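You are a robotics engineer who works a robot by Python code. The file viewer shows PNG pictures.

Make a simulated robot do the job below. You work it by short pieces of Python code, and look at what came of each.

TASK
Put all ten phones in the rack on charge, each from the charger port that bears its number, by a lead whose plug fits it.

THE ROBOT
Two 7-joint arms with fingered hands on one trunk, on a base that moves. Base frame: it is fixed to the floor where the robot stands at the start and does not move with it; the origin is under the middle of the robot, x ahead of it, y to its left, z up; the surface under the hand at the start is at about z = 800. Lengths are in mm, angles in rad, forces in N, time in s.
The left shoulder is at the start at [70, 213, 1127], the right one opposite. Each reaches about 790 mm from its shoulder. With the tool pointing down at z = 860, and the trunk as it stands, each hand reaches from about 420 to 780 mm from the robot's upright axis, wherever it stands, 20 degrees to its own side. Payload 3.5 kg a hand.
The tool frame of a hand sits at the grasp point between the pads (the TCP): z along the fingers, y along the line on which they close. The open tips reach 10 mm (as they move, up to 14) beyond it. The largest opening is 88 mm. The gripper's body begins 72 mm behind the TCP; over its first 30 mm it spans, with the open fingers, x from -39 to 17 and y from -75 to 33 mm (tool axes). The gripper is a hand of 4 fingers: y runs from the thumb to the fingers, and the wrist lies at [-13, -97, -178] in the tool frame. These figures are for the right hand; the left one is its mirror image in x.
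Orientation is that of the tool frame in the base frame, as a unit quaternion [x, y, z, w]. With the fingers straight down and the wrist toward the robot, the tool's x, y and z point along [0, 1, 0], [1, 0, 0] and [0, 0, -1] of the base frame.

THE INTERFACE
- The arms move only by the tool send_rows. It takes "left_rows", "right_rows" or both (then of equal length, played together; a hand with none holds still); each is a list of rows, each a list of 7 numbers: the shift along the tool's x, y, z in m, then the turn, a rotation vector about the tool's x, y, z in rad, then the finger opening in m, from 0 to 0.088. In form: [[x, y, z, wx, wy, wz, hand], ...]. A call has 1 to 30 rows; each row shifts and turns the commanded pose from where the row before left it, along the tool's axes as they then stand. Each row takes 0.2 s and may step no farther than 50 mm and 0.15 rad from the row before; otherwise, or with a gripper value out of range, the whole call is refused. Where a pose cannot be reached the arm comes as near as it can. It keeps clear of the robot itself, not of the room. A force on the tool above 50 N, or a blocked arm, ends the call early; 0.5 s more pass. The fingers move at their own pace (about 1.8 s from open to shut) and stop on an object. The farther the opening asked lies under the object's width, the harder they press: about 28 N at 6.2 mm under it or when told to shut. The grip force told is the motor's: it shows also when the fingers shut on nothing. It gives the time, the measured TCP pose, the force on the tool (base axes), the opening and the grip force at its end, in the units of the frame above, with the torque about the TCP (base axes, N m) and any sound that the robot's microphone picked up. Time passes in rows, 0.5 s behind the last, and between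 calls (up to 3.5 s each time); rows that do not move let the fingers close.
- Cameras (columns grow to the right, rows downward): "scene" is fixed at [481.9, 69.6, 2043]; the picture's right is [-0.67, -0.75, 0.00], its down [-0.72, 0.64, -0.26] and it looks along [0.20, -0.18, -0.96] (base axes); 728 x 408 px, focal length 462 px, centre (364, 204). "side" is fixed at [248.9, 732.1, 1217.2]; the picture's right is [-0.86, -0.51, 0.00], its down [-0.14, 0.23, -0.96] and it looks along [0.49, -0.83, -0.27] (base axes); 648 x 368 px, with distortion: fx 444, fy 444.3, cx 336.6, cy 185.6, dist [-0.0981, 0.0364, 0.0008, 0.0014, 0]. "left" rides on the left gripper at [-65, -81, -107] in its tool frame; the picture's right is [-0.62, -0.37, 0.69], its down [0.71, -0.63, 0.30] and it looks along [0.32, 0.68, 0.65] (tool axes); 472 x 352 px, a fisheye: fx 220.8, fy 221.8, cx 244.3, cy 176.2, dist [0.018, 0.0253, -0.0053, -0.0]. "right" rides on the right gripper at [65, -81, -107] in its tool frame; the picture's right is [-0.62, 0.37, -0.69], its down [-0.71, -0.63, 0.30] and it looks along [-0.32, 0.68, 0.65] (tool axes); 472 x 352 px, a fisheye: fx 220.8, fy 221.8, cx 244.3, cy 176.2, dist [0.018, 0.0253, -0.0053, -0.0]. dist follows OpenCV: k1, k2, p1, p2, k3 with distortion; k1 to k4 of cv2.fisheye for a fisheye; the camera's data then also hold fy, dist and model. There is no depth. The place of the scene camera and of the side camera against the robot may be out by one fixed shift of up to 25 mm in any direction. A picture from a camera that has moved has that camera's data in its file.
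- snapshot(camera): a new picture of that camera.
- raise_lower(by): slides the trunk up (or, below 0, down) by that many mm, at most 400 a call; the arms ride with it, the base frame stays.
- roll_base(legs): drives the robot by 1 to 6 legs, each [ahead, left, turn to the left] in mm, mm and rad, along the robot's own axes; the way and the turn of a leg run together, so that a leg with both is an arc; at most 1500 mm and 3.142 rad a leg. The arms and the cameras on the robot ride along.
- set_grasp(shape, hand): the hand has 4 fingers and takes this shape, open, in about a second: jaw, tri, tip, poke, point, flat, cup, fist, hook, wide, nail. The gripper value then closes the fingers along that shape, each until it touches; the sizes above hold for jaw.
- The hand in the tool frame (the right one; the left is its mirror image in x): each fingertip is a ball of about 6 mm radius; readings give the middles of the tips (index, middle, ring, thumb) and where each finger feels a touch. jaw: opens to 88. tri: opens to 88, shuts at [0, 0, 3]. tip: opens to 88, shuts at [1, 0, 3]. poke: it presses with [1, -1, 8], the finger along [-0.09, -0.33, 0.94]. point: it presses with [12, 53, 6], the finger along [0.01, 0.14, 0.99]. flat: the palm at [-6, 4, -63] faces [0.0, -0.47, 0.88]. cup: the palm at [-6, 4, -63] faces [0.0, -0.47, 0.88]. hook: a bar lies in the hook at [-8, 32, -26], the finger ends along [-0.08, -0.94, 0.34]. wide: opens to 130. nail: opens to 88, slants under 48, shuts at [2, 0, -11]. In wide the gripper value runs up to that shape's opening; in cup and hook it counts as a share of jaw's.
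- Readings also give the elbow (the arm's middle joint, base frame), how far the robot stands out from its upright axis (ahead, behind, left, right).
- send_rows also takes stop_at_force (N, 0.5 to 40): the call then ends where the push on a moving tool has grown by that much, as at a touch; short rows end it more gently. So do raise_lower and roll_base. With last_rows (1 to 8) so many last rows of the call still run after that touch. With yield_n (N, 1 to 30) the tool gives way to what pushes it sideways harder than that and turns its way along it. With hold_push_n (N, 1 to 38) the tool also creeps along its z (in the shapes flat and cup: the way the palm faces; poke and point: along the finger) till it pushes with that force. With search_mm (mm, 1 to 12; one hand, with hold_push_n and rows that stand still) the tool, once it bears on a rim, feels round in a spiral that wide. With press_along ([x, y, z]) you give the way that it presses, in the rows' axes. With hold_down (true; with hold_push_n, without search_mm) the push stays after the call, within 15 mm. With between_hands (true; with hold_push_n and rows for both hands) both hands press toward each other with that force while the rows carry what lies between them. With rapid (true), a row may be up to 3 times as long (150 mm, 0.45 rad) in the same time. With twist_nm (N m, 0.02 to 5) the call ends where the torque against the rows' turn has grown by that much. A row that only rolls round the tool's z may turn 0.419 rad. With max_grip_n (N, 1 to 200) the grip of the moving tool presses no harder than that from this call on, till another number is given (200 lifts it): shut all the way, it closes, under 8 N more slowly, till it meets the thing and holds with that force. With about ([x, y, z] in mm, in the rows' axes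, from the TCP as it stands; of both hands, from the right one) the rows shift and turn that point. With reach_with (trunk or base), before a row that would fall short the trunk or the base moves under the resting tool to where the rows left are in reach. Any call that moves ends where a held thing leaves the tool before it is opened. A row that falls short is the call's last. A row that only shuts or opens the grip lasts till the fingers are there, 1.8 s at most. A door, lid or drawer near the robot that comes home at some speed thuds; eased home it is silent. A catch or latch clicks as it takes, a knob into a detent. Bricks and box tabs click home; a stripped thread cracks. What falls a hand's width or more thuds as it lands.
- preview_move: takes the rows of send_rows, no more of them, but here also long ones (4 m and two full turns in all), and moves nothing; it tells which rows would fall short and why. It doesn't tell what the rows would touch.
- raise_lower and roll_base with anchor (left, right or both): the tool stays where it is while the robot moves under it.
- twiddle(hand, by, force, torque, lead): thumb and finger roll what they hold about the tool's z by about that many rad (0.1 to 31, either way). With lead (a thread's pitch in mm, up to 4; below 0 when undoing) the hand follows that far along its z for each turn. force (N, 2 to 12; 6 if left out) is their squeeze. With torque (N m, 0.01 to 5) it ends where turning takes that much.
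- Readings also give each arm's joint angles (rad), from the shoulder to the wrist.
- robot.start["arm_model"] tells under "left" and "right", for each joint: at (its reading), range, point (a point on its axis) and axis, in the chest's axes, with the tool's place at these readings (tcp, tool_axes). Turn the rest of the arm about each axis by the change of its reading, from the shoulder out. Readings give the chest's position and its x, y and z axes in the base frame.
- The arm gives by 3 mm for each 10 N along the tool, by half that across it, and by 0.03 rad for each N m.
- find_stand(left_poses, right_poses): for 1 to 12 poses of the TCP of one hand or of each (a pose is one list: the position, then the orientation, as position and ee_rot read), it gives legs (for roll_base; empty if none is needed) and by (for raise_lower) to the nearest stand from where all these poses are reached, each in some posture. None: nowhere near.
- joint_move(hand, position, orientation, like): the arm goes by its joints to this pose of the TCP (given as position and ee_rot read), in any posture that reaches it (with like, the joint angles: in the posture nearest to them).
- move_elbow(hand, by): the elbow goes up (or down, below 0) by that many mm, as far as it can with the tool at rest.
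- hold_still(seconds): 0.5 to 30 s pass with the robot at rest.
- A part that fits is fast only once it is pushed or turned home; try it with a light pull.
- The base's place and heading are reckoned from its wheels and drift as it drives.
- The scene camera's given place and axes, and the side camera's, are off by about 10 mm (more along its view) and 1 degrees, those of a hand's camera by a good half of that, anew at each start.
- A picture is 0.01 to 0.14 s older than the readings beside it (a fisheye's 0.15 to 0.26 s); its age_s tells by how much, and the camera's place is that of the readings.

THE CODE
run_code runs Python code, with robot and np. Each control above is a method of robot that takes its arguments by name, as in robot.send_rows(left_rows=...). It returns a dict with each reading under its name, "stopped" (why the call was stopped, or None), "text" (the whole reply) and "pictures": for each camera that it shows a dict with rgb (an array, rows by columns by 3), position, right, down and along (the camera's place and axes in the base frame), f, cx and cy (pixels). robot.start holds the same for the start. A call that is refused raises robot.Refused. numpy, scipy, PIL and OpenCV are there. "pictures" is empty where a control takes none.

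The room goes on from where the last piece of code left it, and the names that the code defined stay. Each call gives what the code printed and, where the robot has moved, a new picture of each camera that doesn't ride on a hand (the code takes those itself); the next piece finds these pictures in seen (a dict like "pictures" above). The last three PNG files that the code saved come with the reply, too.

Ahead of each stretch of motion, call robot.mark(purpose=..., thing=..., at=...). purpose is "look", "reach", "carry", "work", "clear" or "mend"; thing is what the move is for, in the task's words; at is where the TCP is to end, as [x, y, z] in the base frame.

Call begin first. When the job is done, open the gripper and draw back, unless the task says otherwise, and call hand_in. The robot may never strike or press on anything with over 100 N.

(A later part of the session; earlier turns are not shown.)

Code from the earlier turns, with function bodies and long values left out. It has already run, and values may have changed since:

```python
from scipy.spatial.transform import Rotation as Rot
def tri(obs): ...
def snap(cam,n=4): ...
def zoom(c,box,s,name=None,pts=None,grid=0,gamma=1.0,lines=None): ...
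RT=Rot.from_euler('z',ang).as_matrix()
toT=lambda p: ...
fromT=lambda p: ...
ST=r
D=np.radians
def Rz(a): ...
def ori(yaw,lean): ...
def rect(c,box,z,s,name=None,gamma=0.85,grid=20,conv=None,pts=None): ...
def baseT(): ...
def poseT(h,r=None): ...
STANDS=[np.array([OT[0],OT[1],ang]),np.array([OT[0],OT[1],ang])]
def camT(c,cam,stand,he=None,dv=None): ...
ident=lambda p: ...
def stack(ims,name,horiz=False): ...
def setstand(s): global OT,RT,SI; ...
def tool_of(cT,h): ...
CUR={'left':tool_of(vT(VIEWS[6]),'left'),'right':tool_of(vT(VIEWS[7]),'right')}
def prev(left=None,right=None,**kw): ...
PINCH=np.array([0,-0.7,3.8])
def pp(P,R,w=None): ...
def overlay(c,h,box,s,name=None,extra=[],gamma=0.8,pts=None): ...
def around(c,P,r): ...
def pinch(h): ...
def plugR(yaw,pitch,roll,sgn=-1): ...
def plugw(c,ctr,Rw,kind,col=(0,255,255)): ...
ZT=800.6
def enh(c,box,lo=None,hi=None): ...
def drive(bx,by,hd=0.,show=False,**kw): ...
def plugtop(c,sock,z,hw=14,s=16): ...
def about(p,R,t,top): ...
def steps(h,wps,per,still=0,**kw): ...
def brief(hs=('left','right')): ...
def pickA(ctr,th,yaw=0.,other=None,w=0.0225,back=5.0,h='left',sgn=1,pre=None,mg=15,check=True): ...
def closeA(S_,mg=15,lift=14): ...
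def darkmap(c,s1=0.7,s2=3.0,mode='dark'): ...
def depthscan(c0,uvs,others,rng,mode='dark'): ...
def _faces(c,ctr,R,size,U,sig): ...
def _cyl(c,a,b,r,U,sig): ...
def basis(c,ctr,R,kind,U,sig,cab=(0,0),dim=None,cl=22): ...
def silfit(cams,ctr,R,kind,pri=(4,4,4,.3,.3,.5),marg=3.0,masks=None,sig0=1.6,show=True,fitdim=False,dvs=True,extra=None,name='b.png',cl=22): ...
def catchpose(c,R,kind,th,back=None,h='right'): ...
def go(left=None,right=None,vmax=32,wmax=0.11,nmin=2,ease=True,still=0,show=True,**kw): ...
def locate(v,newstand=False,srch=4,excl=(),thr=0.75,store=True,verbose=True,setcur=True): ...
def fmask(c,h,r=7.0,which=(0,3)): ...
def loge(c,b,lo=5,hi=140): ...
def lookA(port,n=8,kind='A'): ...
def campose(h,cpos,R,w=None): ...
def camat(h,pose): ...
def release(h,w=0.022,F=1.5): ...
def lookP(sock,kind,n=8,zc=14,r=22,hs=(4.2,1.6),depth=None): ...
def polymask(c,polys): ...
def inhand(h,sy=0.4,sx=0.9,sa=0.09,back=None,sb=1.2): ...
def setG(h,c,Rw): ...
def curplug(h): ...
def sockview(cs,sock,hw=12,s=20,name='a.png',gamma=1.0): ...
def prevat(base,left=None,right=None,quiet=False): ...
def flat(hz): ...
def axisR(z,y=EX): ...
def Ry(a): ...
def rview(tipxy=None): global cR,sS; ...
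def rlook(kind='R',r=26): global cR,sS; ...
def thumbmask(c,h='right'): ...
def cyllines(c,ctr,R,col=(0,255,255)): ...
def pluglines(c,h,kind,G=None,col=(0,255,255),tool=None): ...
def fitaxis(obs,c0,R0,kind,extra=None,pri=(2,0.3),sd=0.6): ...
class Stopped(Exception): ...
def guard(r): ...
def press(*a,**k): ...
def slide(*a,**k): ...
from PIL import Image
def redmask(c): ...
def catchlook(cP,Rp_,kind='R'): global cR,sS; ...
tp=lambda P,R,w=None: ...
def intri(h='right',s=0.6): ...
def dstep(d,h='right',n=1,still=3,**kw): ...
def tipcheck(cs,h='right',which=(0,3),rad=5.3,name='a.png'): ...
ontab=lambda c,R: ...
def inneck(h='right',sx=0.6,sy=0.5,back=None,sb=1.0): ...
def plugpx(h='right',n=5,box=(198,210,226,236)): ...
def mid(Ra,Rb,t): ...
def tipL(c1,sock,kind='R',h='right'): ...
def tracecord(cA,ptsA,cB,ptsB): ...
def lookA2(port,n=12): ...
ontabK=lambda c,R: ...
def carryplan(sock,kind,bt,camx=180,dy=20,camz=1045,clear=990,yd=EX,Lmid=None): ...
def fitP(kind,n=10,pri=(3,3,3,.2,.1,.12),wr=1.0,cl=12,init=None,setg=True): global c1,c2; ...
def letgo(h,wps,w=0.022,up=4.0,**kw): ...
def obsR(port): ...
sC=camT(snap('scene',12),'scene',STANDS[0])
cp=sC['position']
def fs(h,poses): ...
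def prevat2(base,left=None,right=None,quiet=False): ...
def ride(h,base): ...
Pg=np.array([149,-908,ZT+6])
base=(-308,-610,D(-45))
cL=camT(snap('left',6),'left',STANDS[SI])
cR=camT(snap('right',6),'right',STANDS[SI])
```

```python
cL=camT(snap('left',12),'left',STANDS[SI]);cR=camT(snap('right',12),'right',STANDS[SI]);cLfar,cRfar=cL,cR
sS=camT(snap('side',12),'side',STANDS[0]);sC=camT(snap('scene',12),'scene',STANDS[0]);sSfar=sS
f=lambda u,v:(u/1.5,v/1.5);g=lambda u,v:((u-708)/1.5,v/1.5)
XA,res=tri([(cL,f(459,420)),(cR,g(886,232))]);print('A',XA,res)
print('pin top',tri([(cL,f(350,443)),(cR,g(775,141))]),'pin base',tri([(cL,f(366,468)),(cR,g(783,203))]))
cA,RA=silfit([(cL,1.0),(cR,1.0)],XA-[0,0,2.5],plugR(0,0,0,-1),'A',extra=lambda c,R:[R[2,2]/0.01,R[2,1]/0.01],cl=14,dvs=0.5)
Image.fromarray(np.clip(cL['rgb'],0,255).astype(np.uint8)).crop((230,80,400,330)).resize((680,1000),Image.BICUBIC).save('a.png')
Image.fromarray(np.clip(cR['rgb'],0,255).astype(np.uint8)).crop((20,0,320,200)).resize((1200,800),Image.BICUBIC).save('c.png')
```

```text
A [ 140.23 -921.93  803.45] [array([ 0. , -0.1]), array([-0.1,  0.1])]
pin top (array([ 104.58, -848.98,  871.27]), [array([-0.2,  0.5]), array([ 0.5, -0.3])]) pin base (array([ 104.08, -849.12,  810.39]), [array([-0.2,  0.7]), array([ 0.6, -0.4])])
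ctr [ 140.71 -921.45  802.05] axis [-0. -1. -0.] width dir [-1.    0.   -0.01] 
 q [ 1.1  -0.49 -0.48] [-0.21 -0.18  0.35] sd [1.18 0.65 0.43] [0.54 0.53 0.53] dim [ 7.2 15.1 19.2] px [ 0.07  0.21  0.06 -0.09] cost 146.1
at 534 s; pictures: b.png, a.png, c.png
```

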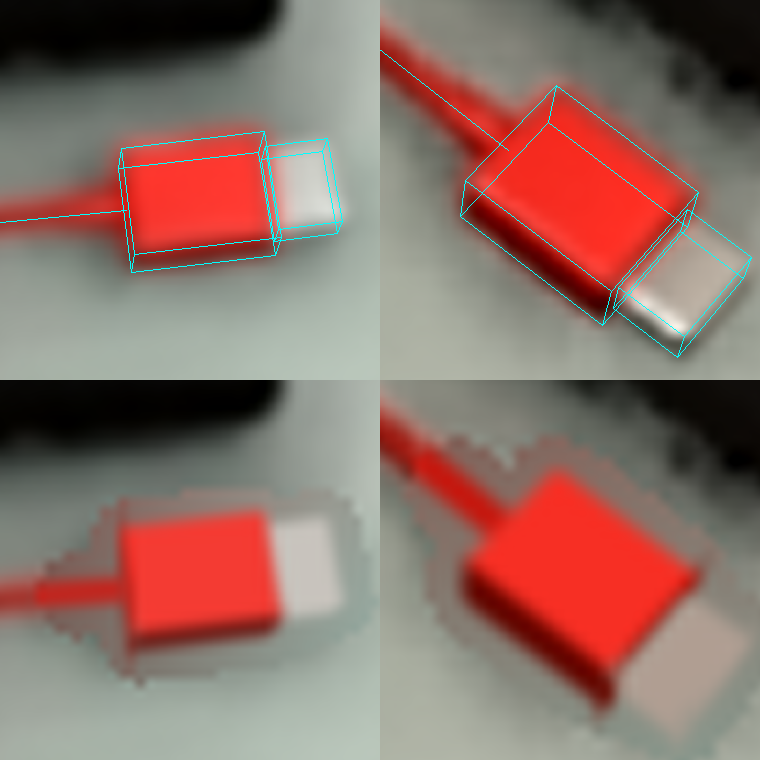

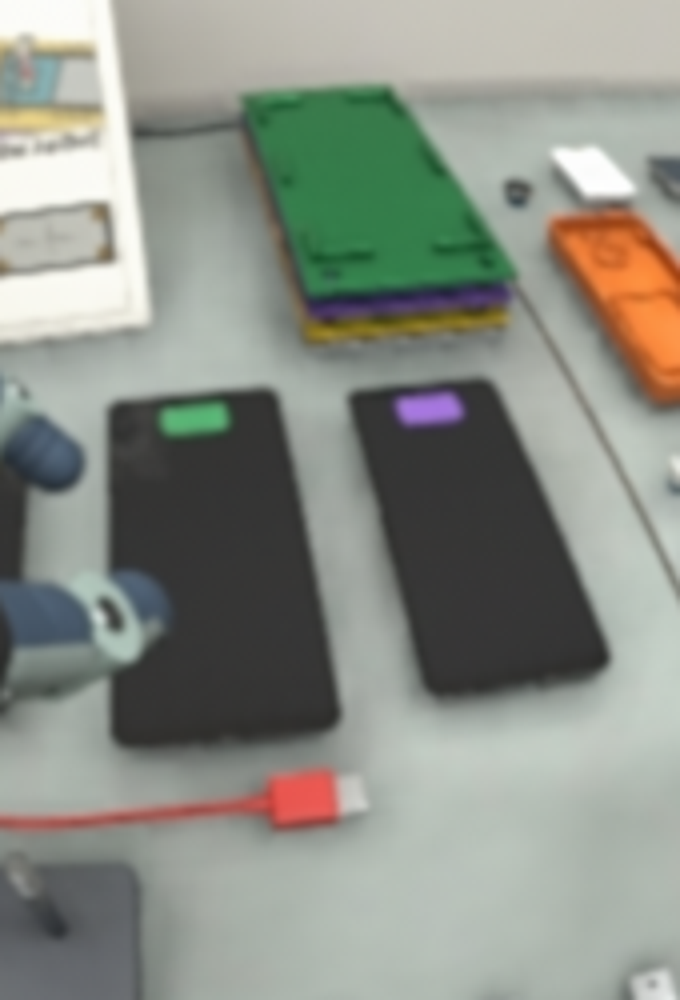

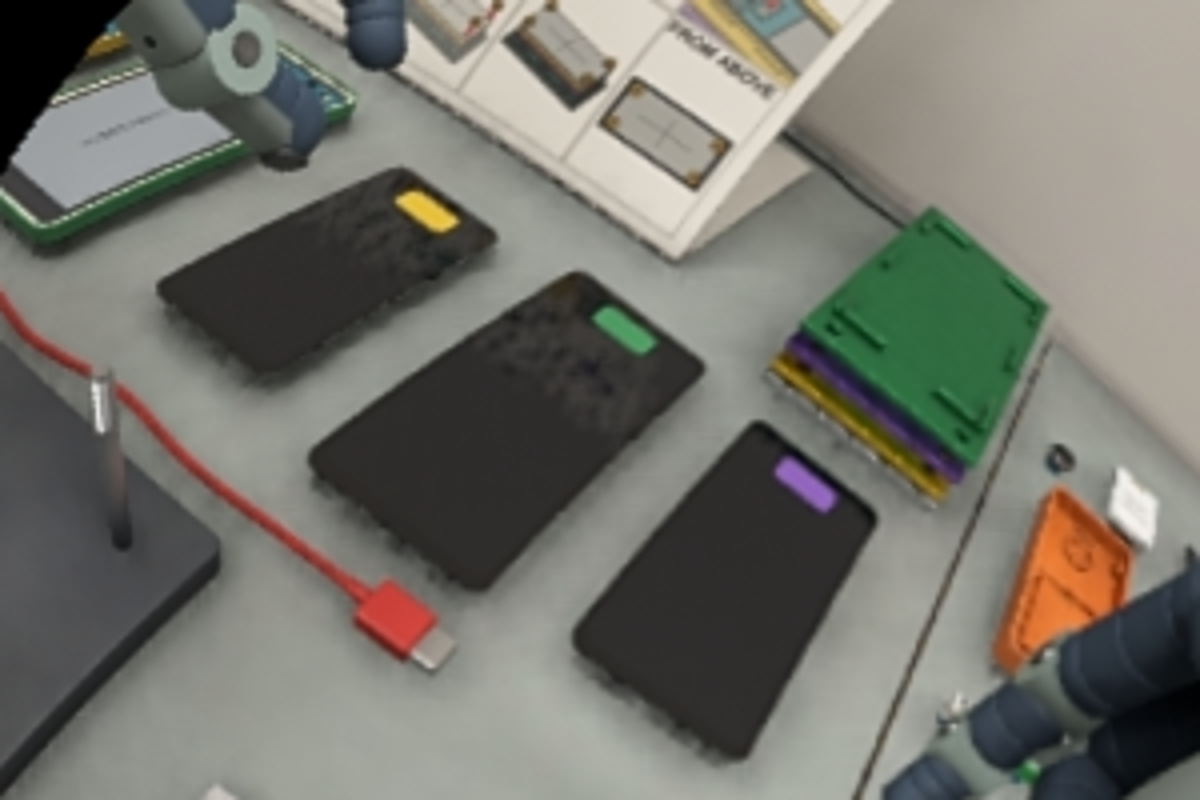

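```python
import inspect
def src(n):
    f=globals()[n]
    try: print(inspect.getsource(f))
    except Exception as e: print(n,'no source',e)
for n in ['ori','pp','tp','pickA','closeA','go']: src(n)
```

```text
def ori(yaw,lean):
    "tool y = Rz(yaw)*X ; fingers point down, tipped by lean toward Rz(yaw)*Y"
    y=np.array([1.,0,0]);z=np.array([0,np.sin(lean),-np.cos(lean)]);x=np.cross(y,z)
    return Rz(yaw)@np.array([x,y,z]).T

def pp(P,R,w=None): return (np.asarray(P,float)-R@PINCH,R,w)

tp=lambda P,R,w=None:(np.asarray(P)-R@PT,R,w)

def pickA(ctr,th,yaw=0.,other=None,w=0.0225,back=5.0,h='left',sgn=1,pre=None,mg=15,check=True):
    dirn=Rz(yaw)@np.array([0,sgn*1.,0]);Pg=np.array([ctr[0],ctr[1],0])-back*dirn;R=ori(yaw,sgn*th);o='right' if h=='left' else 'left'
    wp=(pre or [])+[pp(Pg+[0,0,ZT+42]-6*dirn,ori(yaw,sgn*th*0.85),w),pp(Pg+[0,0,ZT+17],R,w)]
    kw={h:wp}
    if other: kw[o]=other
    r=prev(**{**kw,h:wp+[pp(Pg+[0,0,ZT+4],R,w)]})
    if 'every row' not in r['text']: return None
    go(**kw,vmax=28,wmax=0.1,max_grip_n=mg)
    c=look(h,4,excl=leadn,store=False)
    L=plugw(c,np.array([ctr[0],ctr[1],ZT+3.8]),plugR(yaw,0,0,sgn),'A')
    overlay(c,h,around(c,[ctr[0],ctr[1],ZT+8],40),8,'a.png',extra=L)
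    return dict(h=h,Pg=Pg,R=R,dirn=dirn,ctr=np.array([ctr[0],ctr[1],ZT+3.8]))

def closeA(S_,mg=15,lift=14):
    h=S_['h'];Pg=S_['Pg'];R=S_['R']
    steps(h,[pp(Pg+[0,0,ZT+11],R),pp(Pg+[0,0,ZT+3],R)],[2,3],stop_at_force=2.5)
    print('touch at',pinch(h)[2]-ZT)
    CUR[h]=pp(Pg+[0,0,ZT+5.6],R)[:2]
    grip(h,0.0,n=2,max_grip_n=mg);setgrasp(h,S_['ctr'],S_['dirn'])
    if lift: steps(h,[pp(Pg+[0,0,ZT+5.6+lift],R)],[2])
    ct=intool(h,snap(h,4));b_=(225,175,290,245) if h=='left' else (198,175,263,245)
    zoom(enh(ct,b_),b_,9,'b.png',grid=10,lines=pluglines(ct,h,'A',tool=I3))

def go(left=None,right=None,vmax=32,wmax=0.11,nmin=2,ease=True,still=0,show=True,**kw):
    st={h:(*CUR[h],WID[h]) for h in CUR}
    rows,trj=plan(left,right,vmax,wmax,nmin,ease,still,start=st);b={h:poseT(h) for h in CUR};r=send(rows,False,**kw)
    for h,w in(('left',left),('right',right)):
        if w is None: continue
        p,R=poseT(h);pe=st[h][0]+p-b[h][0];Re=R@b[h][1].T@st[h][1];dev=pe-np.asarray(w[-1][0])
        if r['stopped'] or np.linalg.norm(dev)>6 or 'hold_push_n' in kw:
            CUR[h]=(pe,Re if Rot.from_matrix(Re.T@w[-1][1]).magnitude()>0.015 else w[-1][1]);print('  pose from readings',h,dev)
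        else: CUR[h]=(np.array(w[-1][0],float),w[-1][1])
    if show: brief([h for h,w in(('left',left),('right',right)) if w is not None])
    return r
at 534 s; pictures: none, as the robot has not moved
```

```python
from PIL import Image
def sv(c,name,s=2):
    im=np.clip(np.asarray(c['rgb']),0,255).astype(np.uint8);Image.fromarray(im).resize((im.shape[1]*s,im.shape[0]*s),Image.LANCZOS).save(name)
sc=snap('scene',6);sd=snap('side',6);l_=snap('left',4);r_=snap('right',4)
sv(sc,'a.png');sv(sd,'b.png')
Image.fromarray(np.hstack([np.clip(l_['rgb'],0,255),np.clip(r_['rgb'],0,255)]).astype(np.uint8)).resize((1888,704),Image.LANCZOS).save('c.png')
print(baseT(),pinch('left'),pinch('right'),CUR['left'][1],ST['trunk travel left (down, up)'],ST['left_joint angles'])
```

```text
[-307.16 -606.83   -0.81] [ 140.44 -876.13  941.16] [   89.38 -1037.22   913.96] [[-0.23  0.93  0.3 ]
 [ 0.72  0.37 -0.59]
 [-0.66  0.08 -0.75]] [-694.0, 146.0] [2.327, -0.176, 0.651, 2.211, 1.227, 0.344, 2.033]
at 534 s; pictures: a.png, b.png, c.png
```

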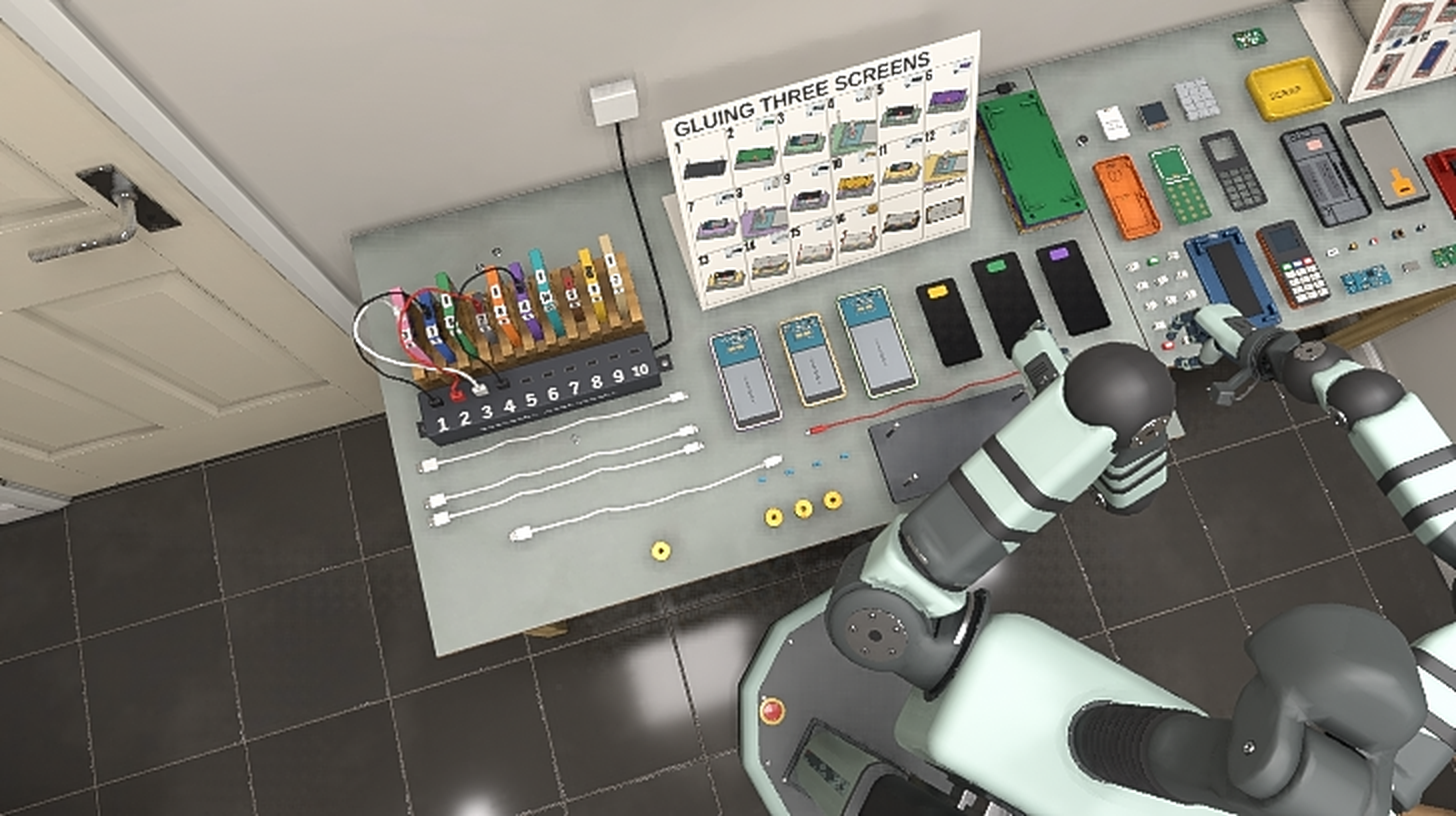

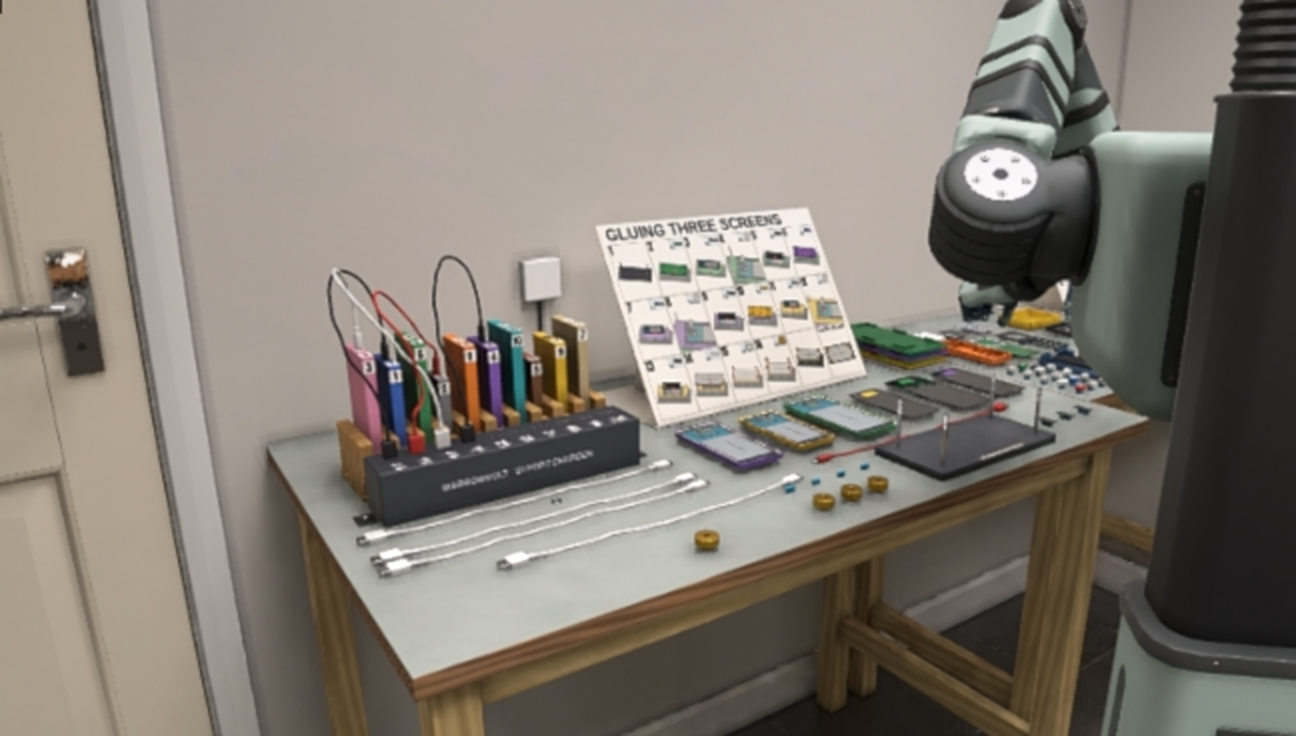

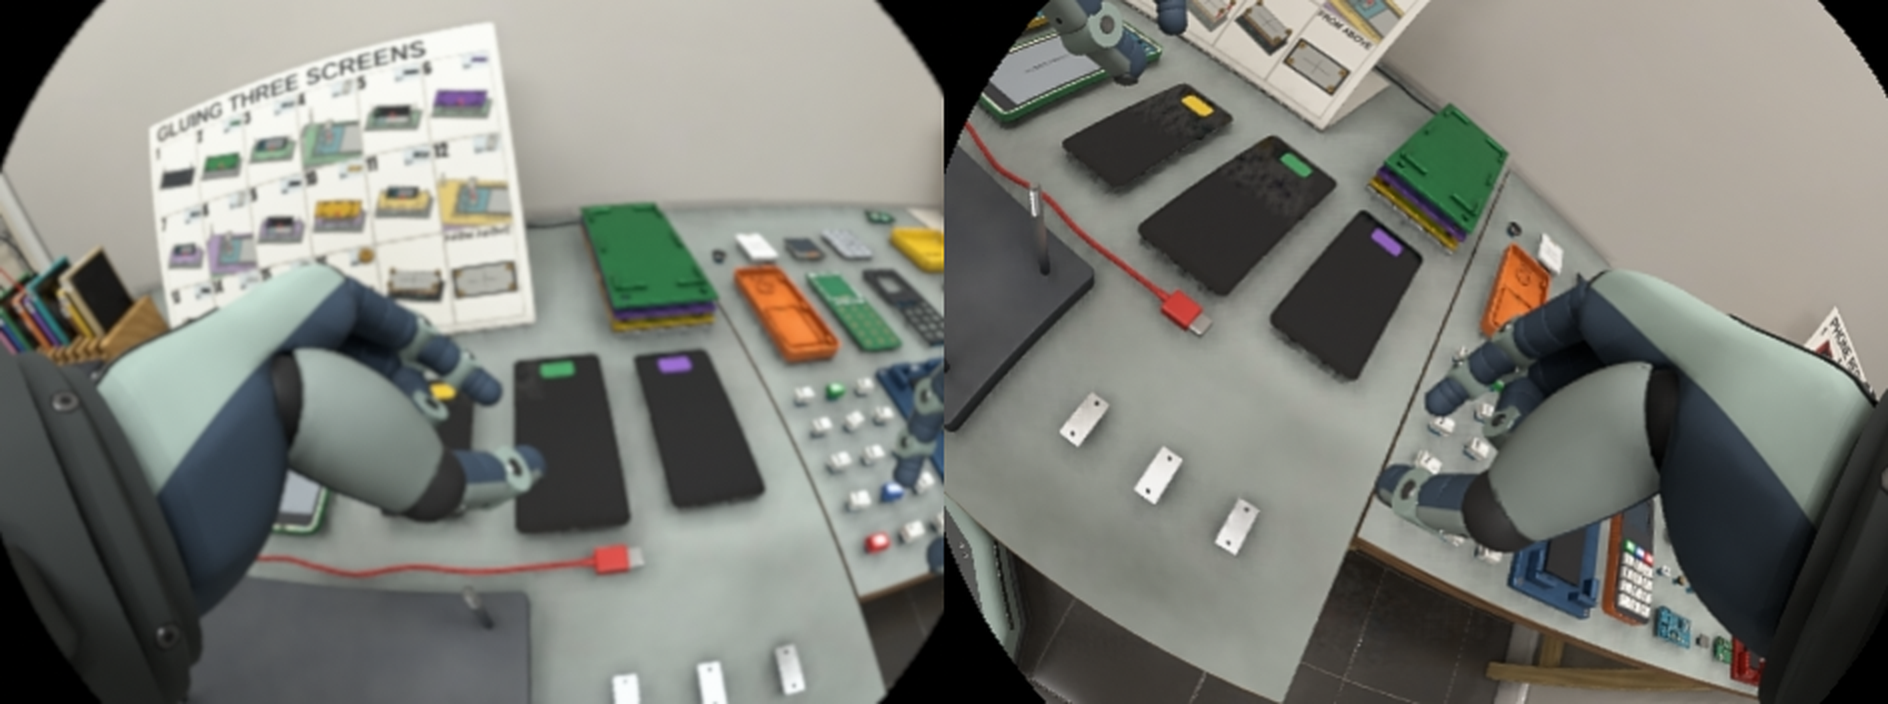

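```python
print(ST['left_fingertips'],toT(ST['left_elbow']),toT(ST['right_elbow']))
th=D(28);ZT2=798.4
yawA=np.arctan2(RA[1,2],RA[0,2])-np.pi/2;print(np.degrees(yawA))
Rg_=Rot.from_rotvec([0,0,0]).as_matrix()@ori(D(-180),th)
Pg=np.array([140.7,-921.5+5.0,0])
wp=[pp([140,-885,935],ori(D(-60),D(22)),0.021),pp([140,-905,915],ori(D(-130),D(20)),0.020),pp(Pg+[0,-3,ZT2+70],ori(D(-172),D(22)),0.020),pp(Pg+[0,0,ZT2+30],Rg_,0.020)]
r=prev(left=wp+[pp(Pg+[0,0,ZT2+4],Rg_,0.02)],vmax=40,wmax=0.145,ease=False);print(r['text']);print(r.keys())
```

```text
[[0.1, 17.3, 3.0], [7.4, -4.5, -40.2], [21.3, -6.2, -46.9], [1.4, -17.7, 3.2]] [  -0.77 -721.56 1312.1 ] [ -279.2  -1056.79  1197.9 ]
-180.2083086403846
28 ['every row is in reach']
every row is in reach
left fingertips at the last pose, as now bent (base frame): [[419.0, -549.0, 804.0], [444.0, -546.0, 845.0], [442.0, -555.0, 858.0], [451.0, -565.0, 804.0]]
dict_keys(['stopped', 'text', 'every row is in reach', 'left fingertips at the last pose, as now bent (base frame)', 'pictures'])
at 534 s; pictures: scene, side
```

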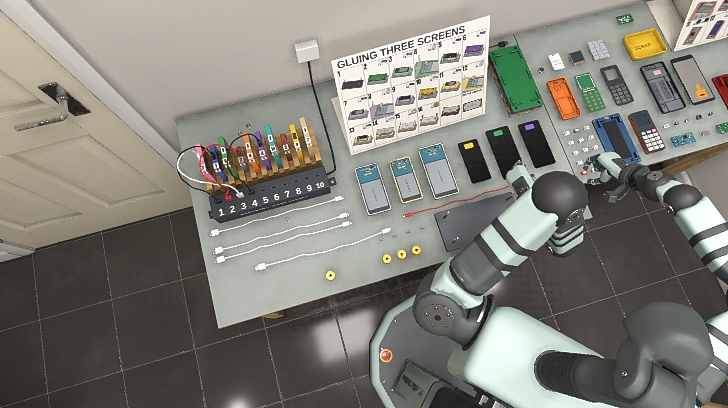

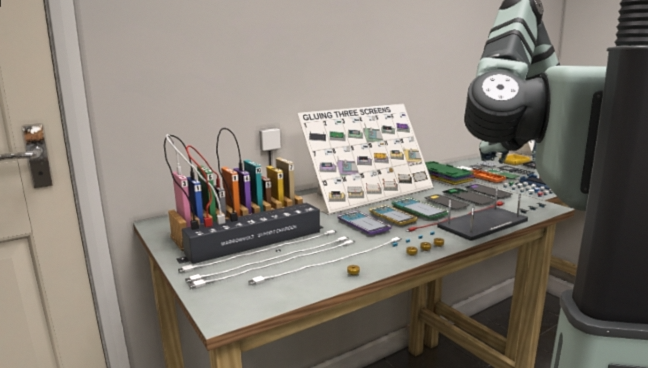

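```python
robot.mark(purpose='reach',thing='red lead, large plug',at=fromT(Pg+[0,0,ZT2+6]).tolist())
wp[-1]=pp(Pg+[0,0,ZT2+26],Rg_,0.020)
go(left=wp,vmax=36,wmax=0.14,max_grip_n=15)
print(toT(ST['left_elbow']),ST['left_fingertips'],pinch('left'),poseT('left')[0]+poseT('left')[1]@PINCH)
cL=camT(snap('left',6),'left',STANDS[SI]);cR=camT(snap('right',6),'right',STANDS[SI])
a=overlay(cL,'left',around(cL,cA+[0,0,10],40),7,None,extra=plugw(cL,cA,RA,'A'))
b=overlay(cR,'left',around(cR,cA+[0,0,10],40),7,None,extra=plugw(cR,cA,RA,'A'))
stack([a,b],'a.png',True)
Image.fromarray(np.hstack([np.clip(cL['rgb'],0,255),np.clip(cR['rgb'],0,255)]).astype(np.uint8)).resize((1888,704),Image.LANCZOS).save('c.png')
```

```text
t 539.7 stopped: None []
  left T [ 139.9 -912.5  827.6] F [ 0.  -0.5  1. ] w 20.3 g 0.1 q [ 1.89  0.34  0.26  1.34 -0.55 -0.81 -2.33] 
[ 149.68 -650.35 1192.2 ] [[-0.3, 16.8, 3.5], [7.4, -4.5, -40.2], [21.3, -6.2, -46.9], [0.4, -17.6, 3.0]] [ 140.7 -916.5  824.4] [ 140.57 -914.34  824.24]
at 540 s; pictures: scene, side, a.png, c.png
```

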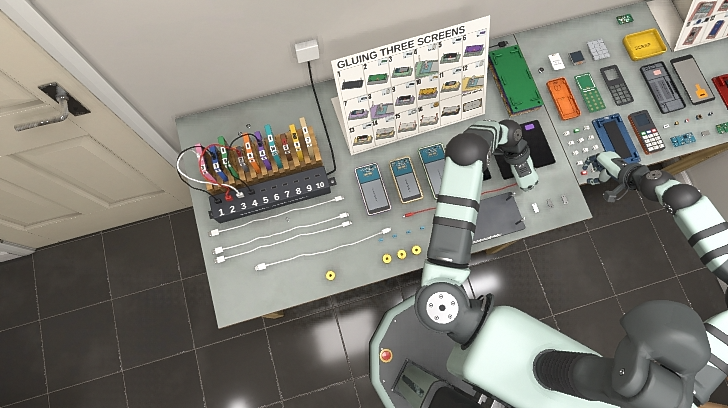

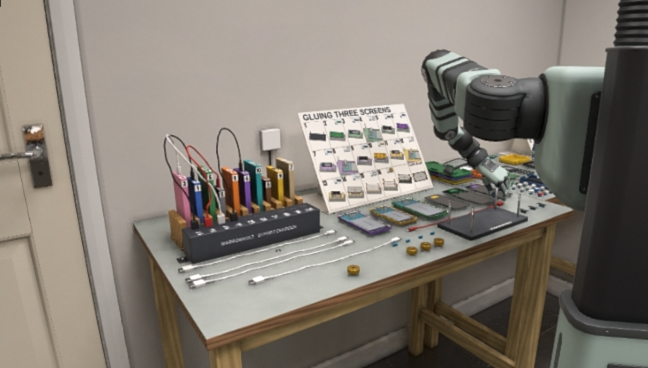

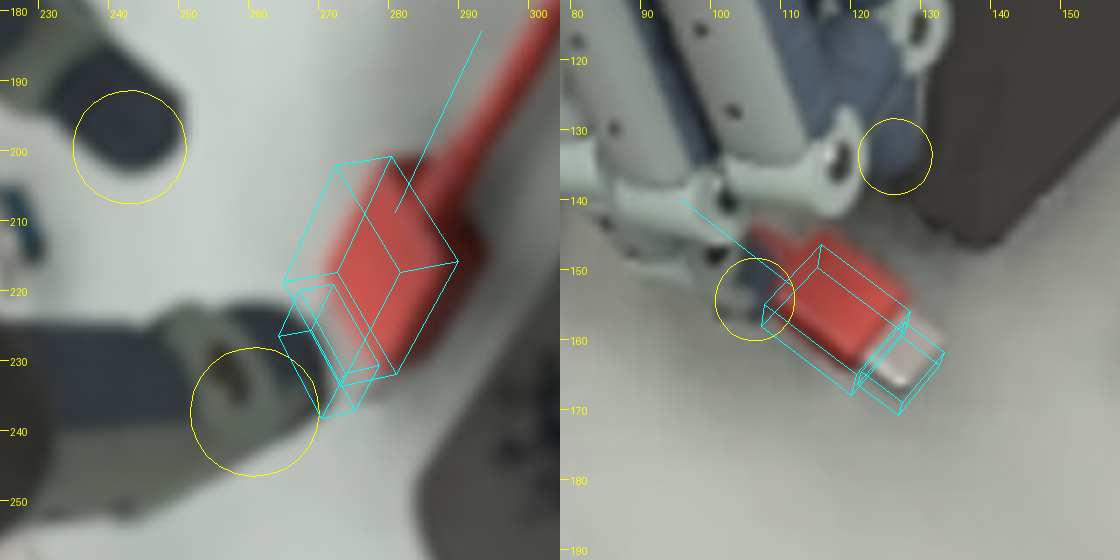

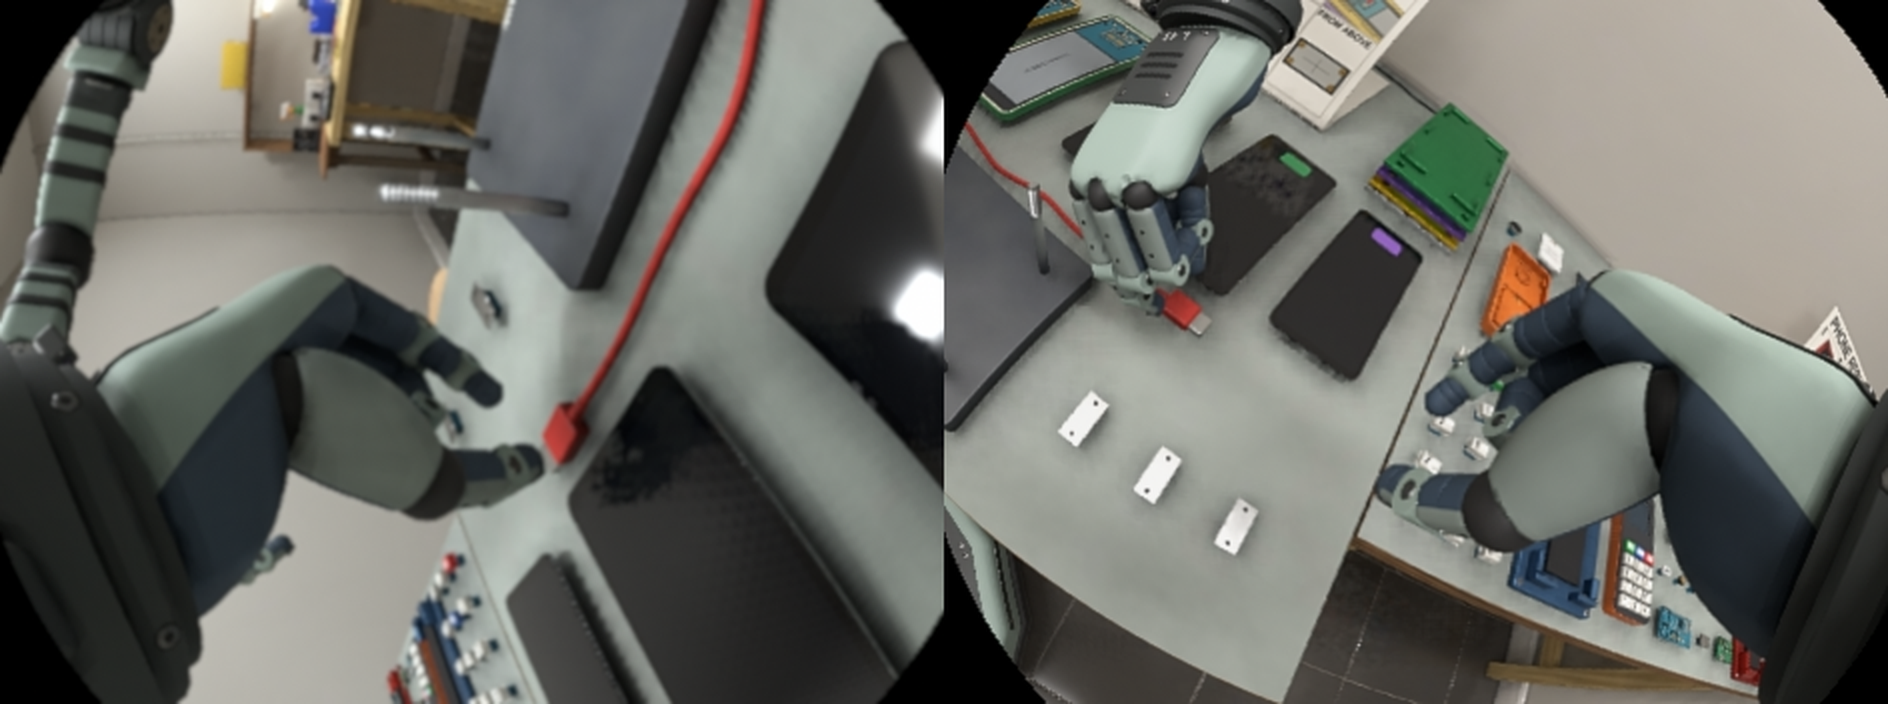

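```python
cLh=camT(snap('left',10),'left',STANDS[SI]);cRh=camT(snap('right',10),'right',STANDS[SI])
CUR['left']=tool_of(cLh,'left');CUR['right']=tool_of(cRh,'right');print(pinch('left'),pinch('right'))
flatA=lambda c,R:[R[2,2]/0.02,R[2,1]/0.02]
c2,R2=silfit([(cLh,1.0),(cRh,1.0)],cA,RA,'A',masks=[fmask(cLh,'left',6.5),fmask(cRh,'left',6.5)],extra=flatA,dvs=0.12)
tipcheck([(cRh,14),(cLh,12)],'left',name='a.png')
```

```text
[ 139.33 -913.63  824.07] [   90.72 -1034.99   915.35]
ctr [ 143.67 -918.26  799.72] axis [-0.   -1.    0.02] width dir [-1.    0.   -0.05] 
 q [-2.36 -2.93 -3.19] [0.1  1.27 2.26] sd [0.14 0.12 0.16] [0.5  0.4  0.48] dim [ 7.2  15.09 19.2 ] px [-0.02  0.25 -0.38  0.11] cost 314.7
at 540 s; pictures: b.png, a.png
```

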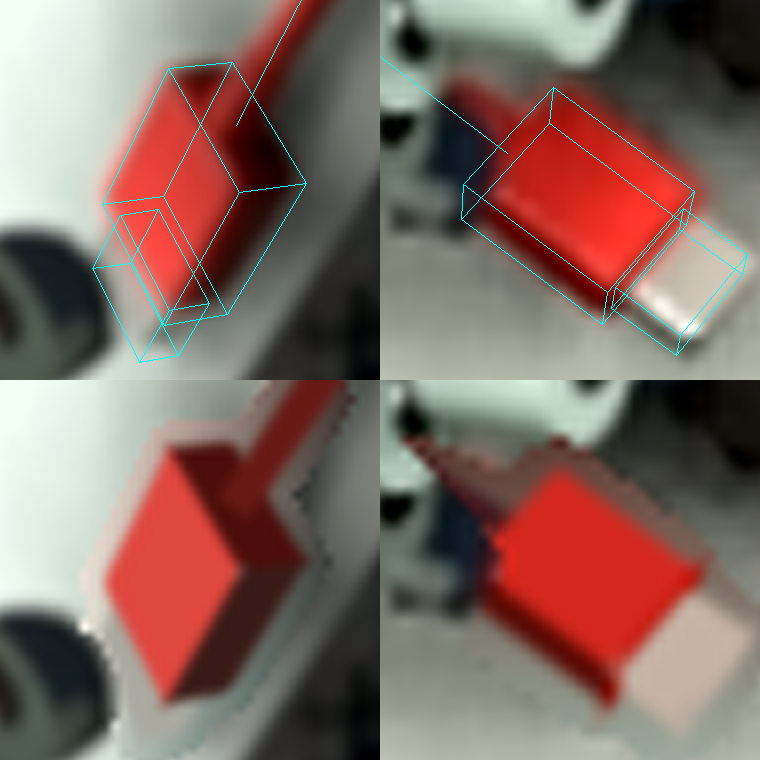

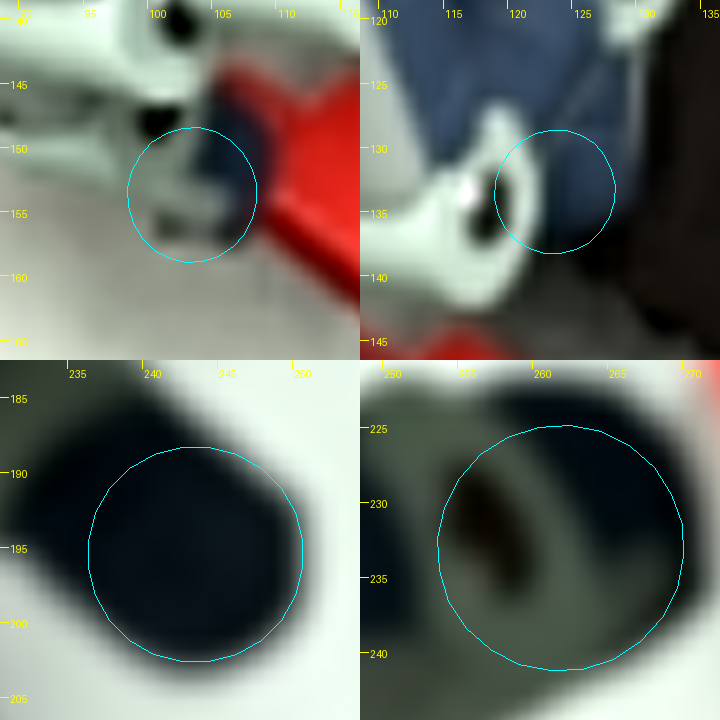

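```python
cRh2=dict(cRh);cRh2['cx']=cRh['cx']+1.6;cRh2['cy']=cRh['cy']-1.1
c2,R2=silfit([(cLh,1.0),(cRh2,1.0)],c2,R2,'A',masks=[fmask(cLh,'left',6.5),fmask(cRh2,'left',6.5)],extra=flatA,dvs=0.12)
print(c2-pinch('left'))
c3_,R3_=silfit([(cLh,1.0)],c2,R2,'A',masks=[fmask(cLh,'left',6.5)],extra=flatA,dvs=0.02,show=False)
tipcheck([(cRh2,14)],'left',name='a.png')
rect(cLh,(110,180,-960,-880),c2[2]-3.6+5,8,'c.png',conv=ident,grid=10,pts=[c2])
```

```text
ctr [ 142.55 -918.87  798.74] axis [-0.01 -1.    0.01] width dir [-1.    0.01 -0.04] 
 q [-0.94  1.16  0.59] [-0.55 -0.31 -0.32] sd [0.14 0.12 0.17] [0.5  0.4  0.47] dim [ 7.2  15.09 19.2 ] px [ 0.   -0.    0.02  0.04] cost 281.1
[  3.22  -5.24 -25.33]
ctr [ 139.48 -923.    795.41] axis [-0.02 -1.    0.02] width dir [-1.    0.02 -0.01] 
 q [-3.26  3.16  4.11] [-0.62  0.25 -1.81] sd [0.54 0.51 0.69] [0.67 0.49 0.54] dim [ 7.2 15.1 19.2] px [ 0. -0.] cost 171.7
at 540 s; pictures: b.png, a.png, c.png
```

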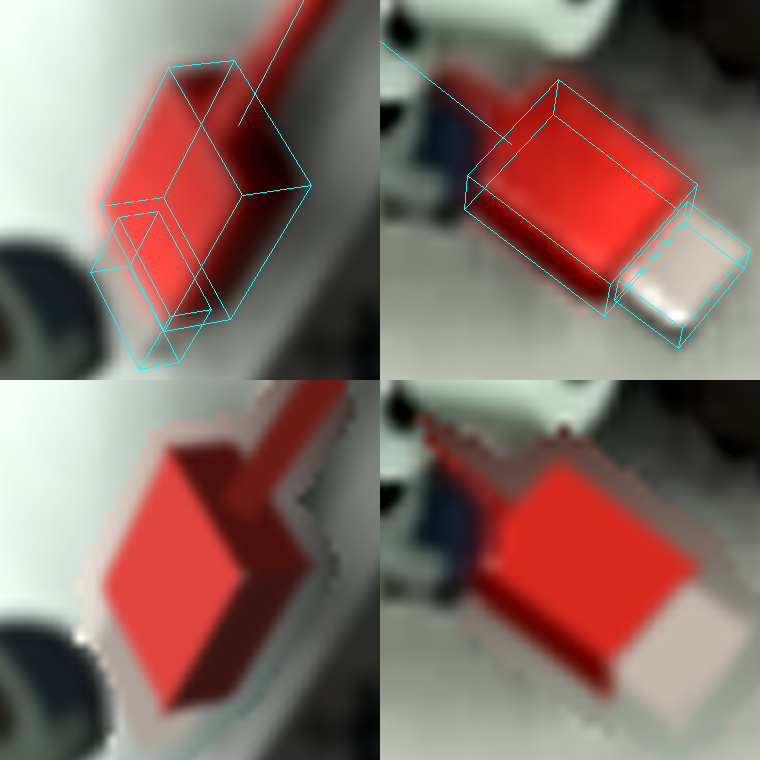

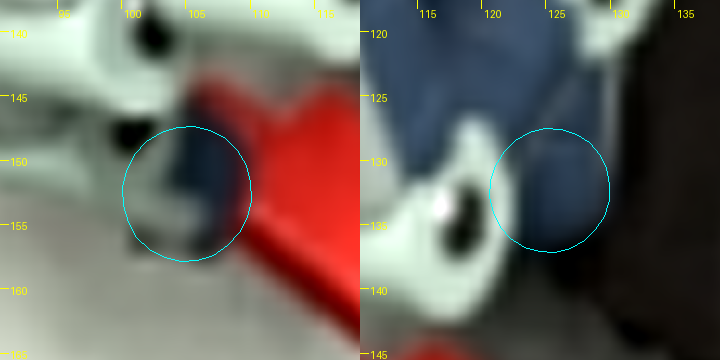

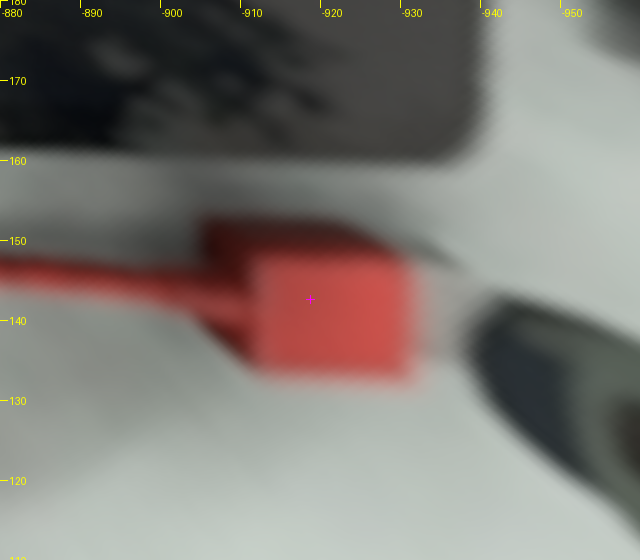

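```python
ims=[]
for z in (799,802,805):
    ims.append(stack([rect(enh(c,around(c,c2,45)),(125,185,-955,-885),z,5,None,conv=ident,grid=10,pts=[c2],gamma=0.7) for c in (cLh,cRh2)],None))
stack(ims,'a.png',True)
b=around(cRh2,c2+[20,0,0],40);zoom(enh(cRh2,b),b,10,'b.png',gamma=0.6,grid=10)
print(cLh['position'],cRh2['position'])
```

```text
[ 223.55 -804.99  890.85] [  17.54 -982.28 1031.75]
at 540 s; pictures: a.png, b.png
```

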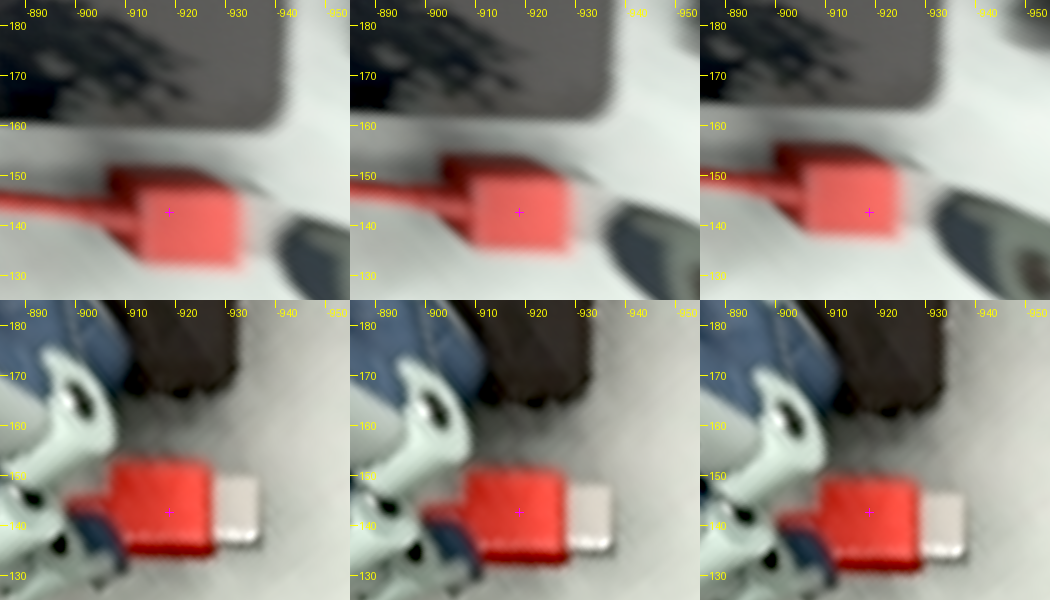

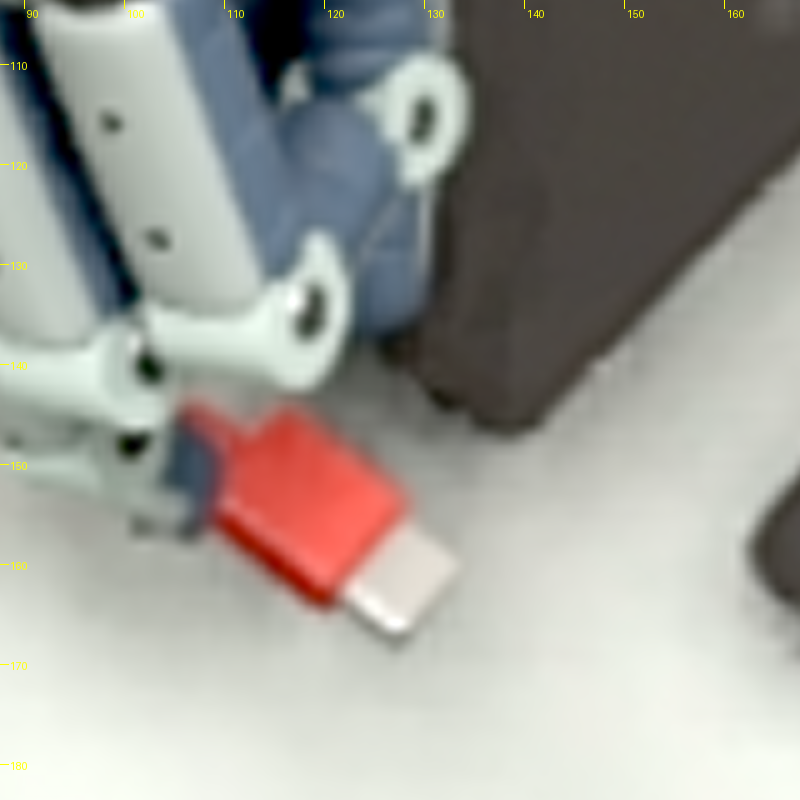

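```python
Rg2=Rot.from_rotvec([0,D(2.0),0]).as_matrix()@ori(D(-180.4),th)
Yp=c2[1]+5.0
go(left=[pp([141.0,Yp,811],Rg2,0.0168)],vmax=8,nmin=3,still=1)
print(ST['left_fingertips'])
cL=camT(snap('left',6),'left',STANDS[SI]);cR=camT(snap('right',6),'right',STANDS[SI]);cR['cx']+=1.6;cR['cy']-=1.1
CUR['left']=tool_of(cL,'left');print(pinch('left'))
c4,R4=silfit([(cL,1.0),(cR,1.0)],c2,R2,'A',masks=[fmask(cL,'left',6.5),fmask(cR,'left',7.5)],extra=flatA,dvs=0.12,pri=(1,1,1,.03,.03,.03))
a=overlay(cL,'left',around(cL,c2+[0,0,10],36),7,None,extra=plugw(cL,c2,R2,'A'))
b=overlay(cR,'left',around(cR,c2+[0,0,10],36),7,None,extra=plugw(cR,c2,R2,'A'))
stack([a,b],'a.png',True)
```

```text
t 541.0 stopped: None []
  left T [ 142.8 -912.4  815.3] F [-0.3 -0.4  0. ] w 19.2 g 0.0 q [ 1.83  0.35  0.28  1.28 -0.56 -0.84 -2.32] 
[[-0.1, 14.6, 3.1], [7.4, -4.5, -40.2], [21.3, -6.2, -46.9], [0.1, -15.5, 2.0]]
[ 143.05 -914.34  812.42]
ctr [ 145.27 -917.84  794.25] axis [-0.01 -1.   -0.01] width dir [-1.    0.01 -0.01] 
 q [-4.58 -2.53 -1.12] [ 0.23 -1.16 -1.61] sd [0.18 0.15 0.21] [0.63 0.73 0.81] dim [ 7.2  15.11 19.2 ] px [-0.05 -0.07  0.11 -0.03] cost 271.5
at 541 s; pictures: scene, side, b.png, a.png
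```

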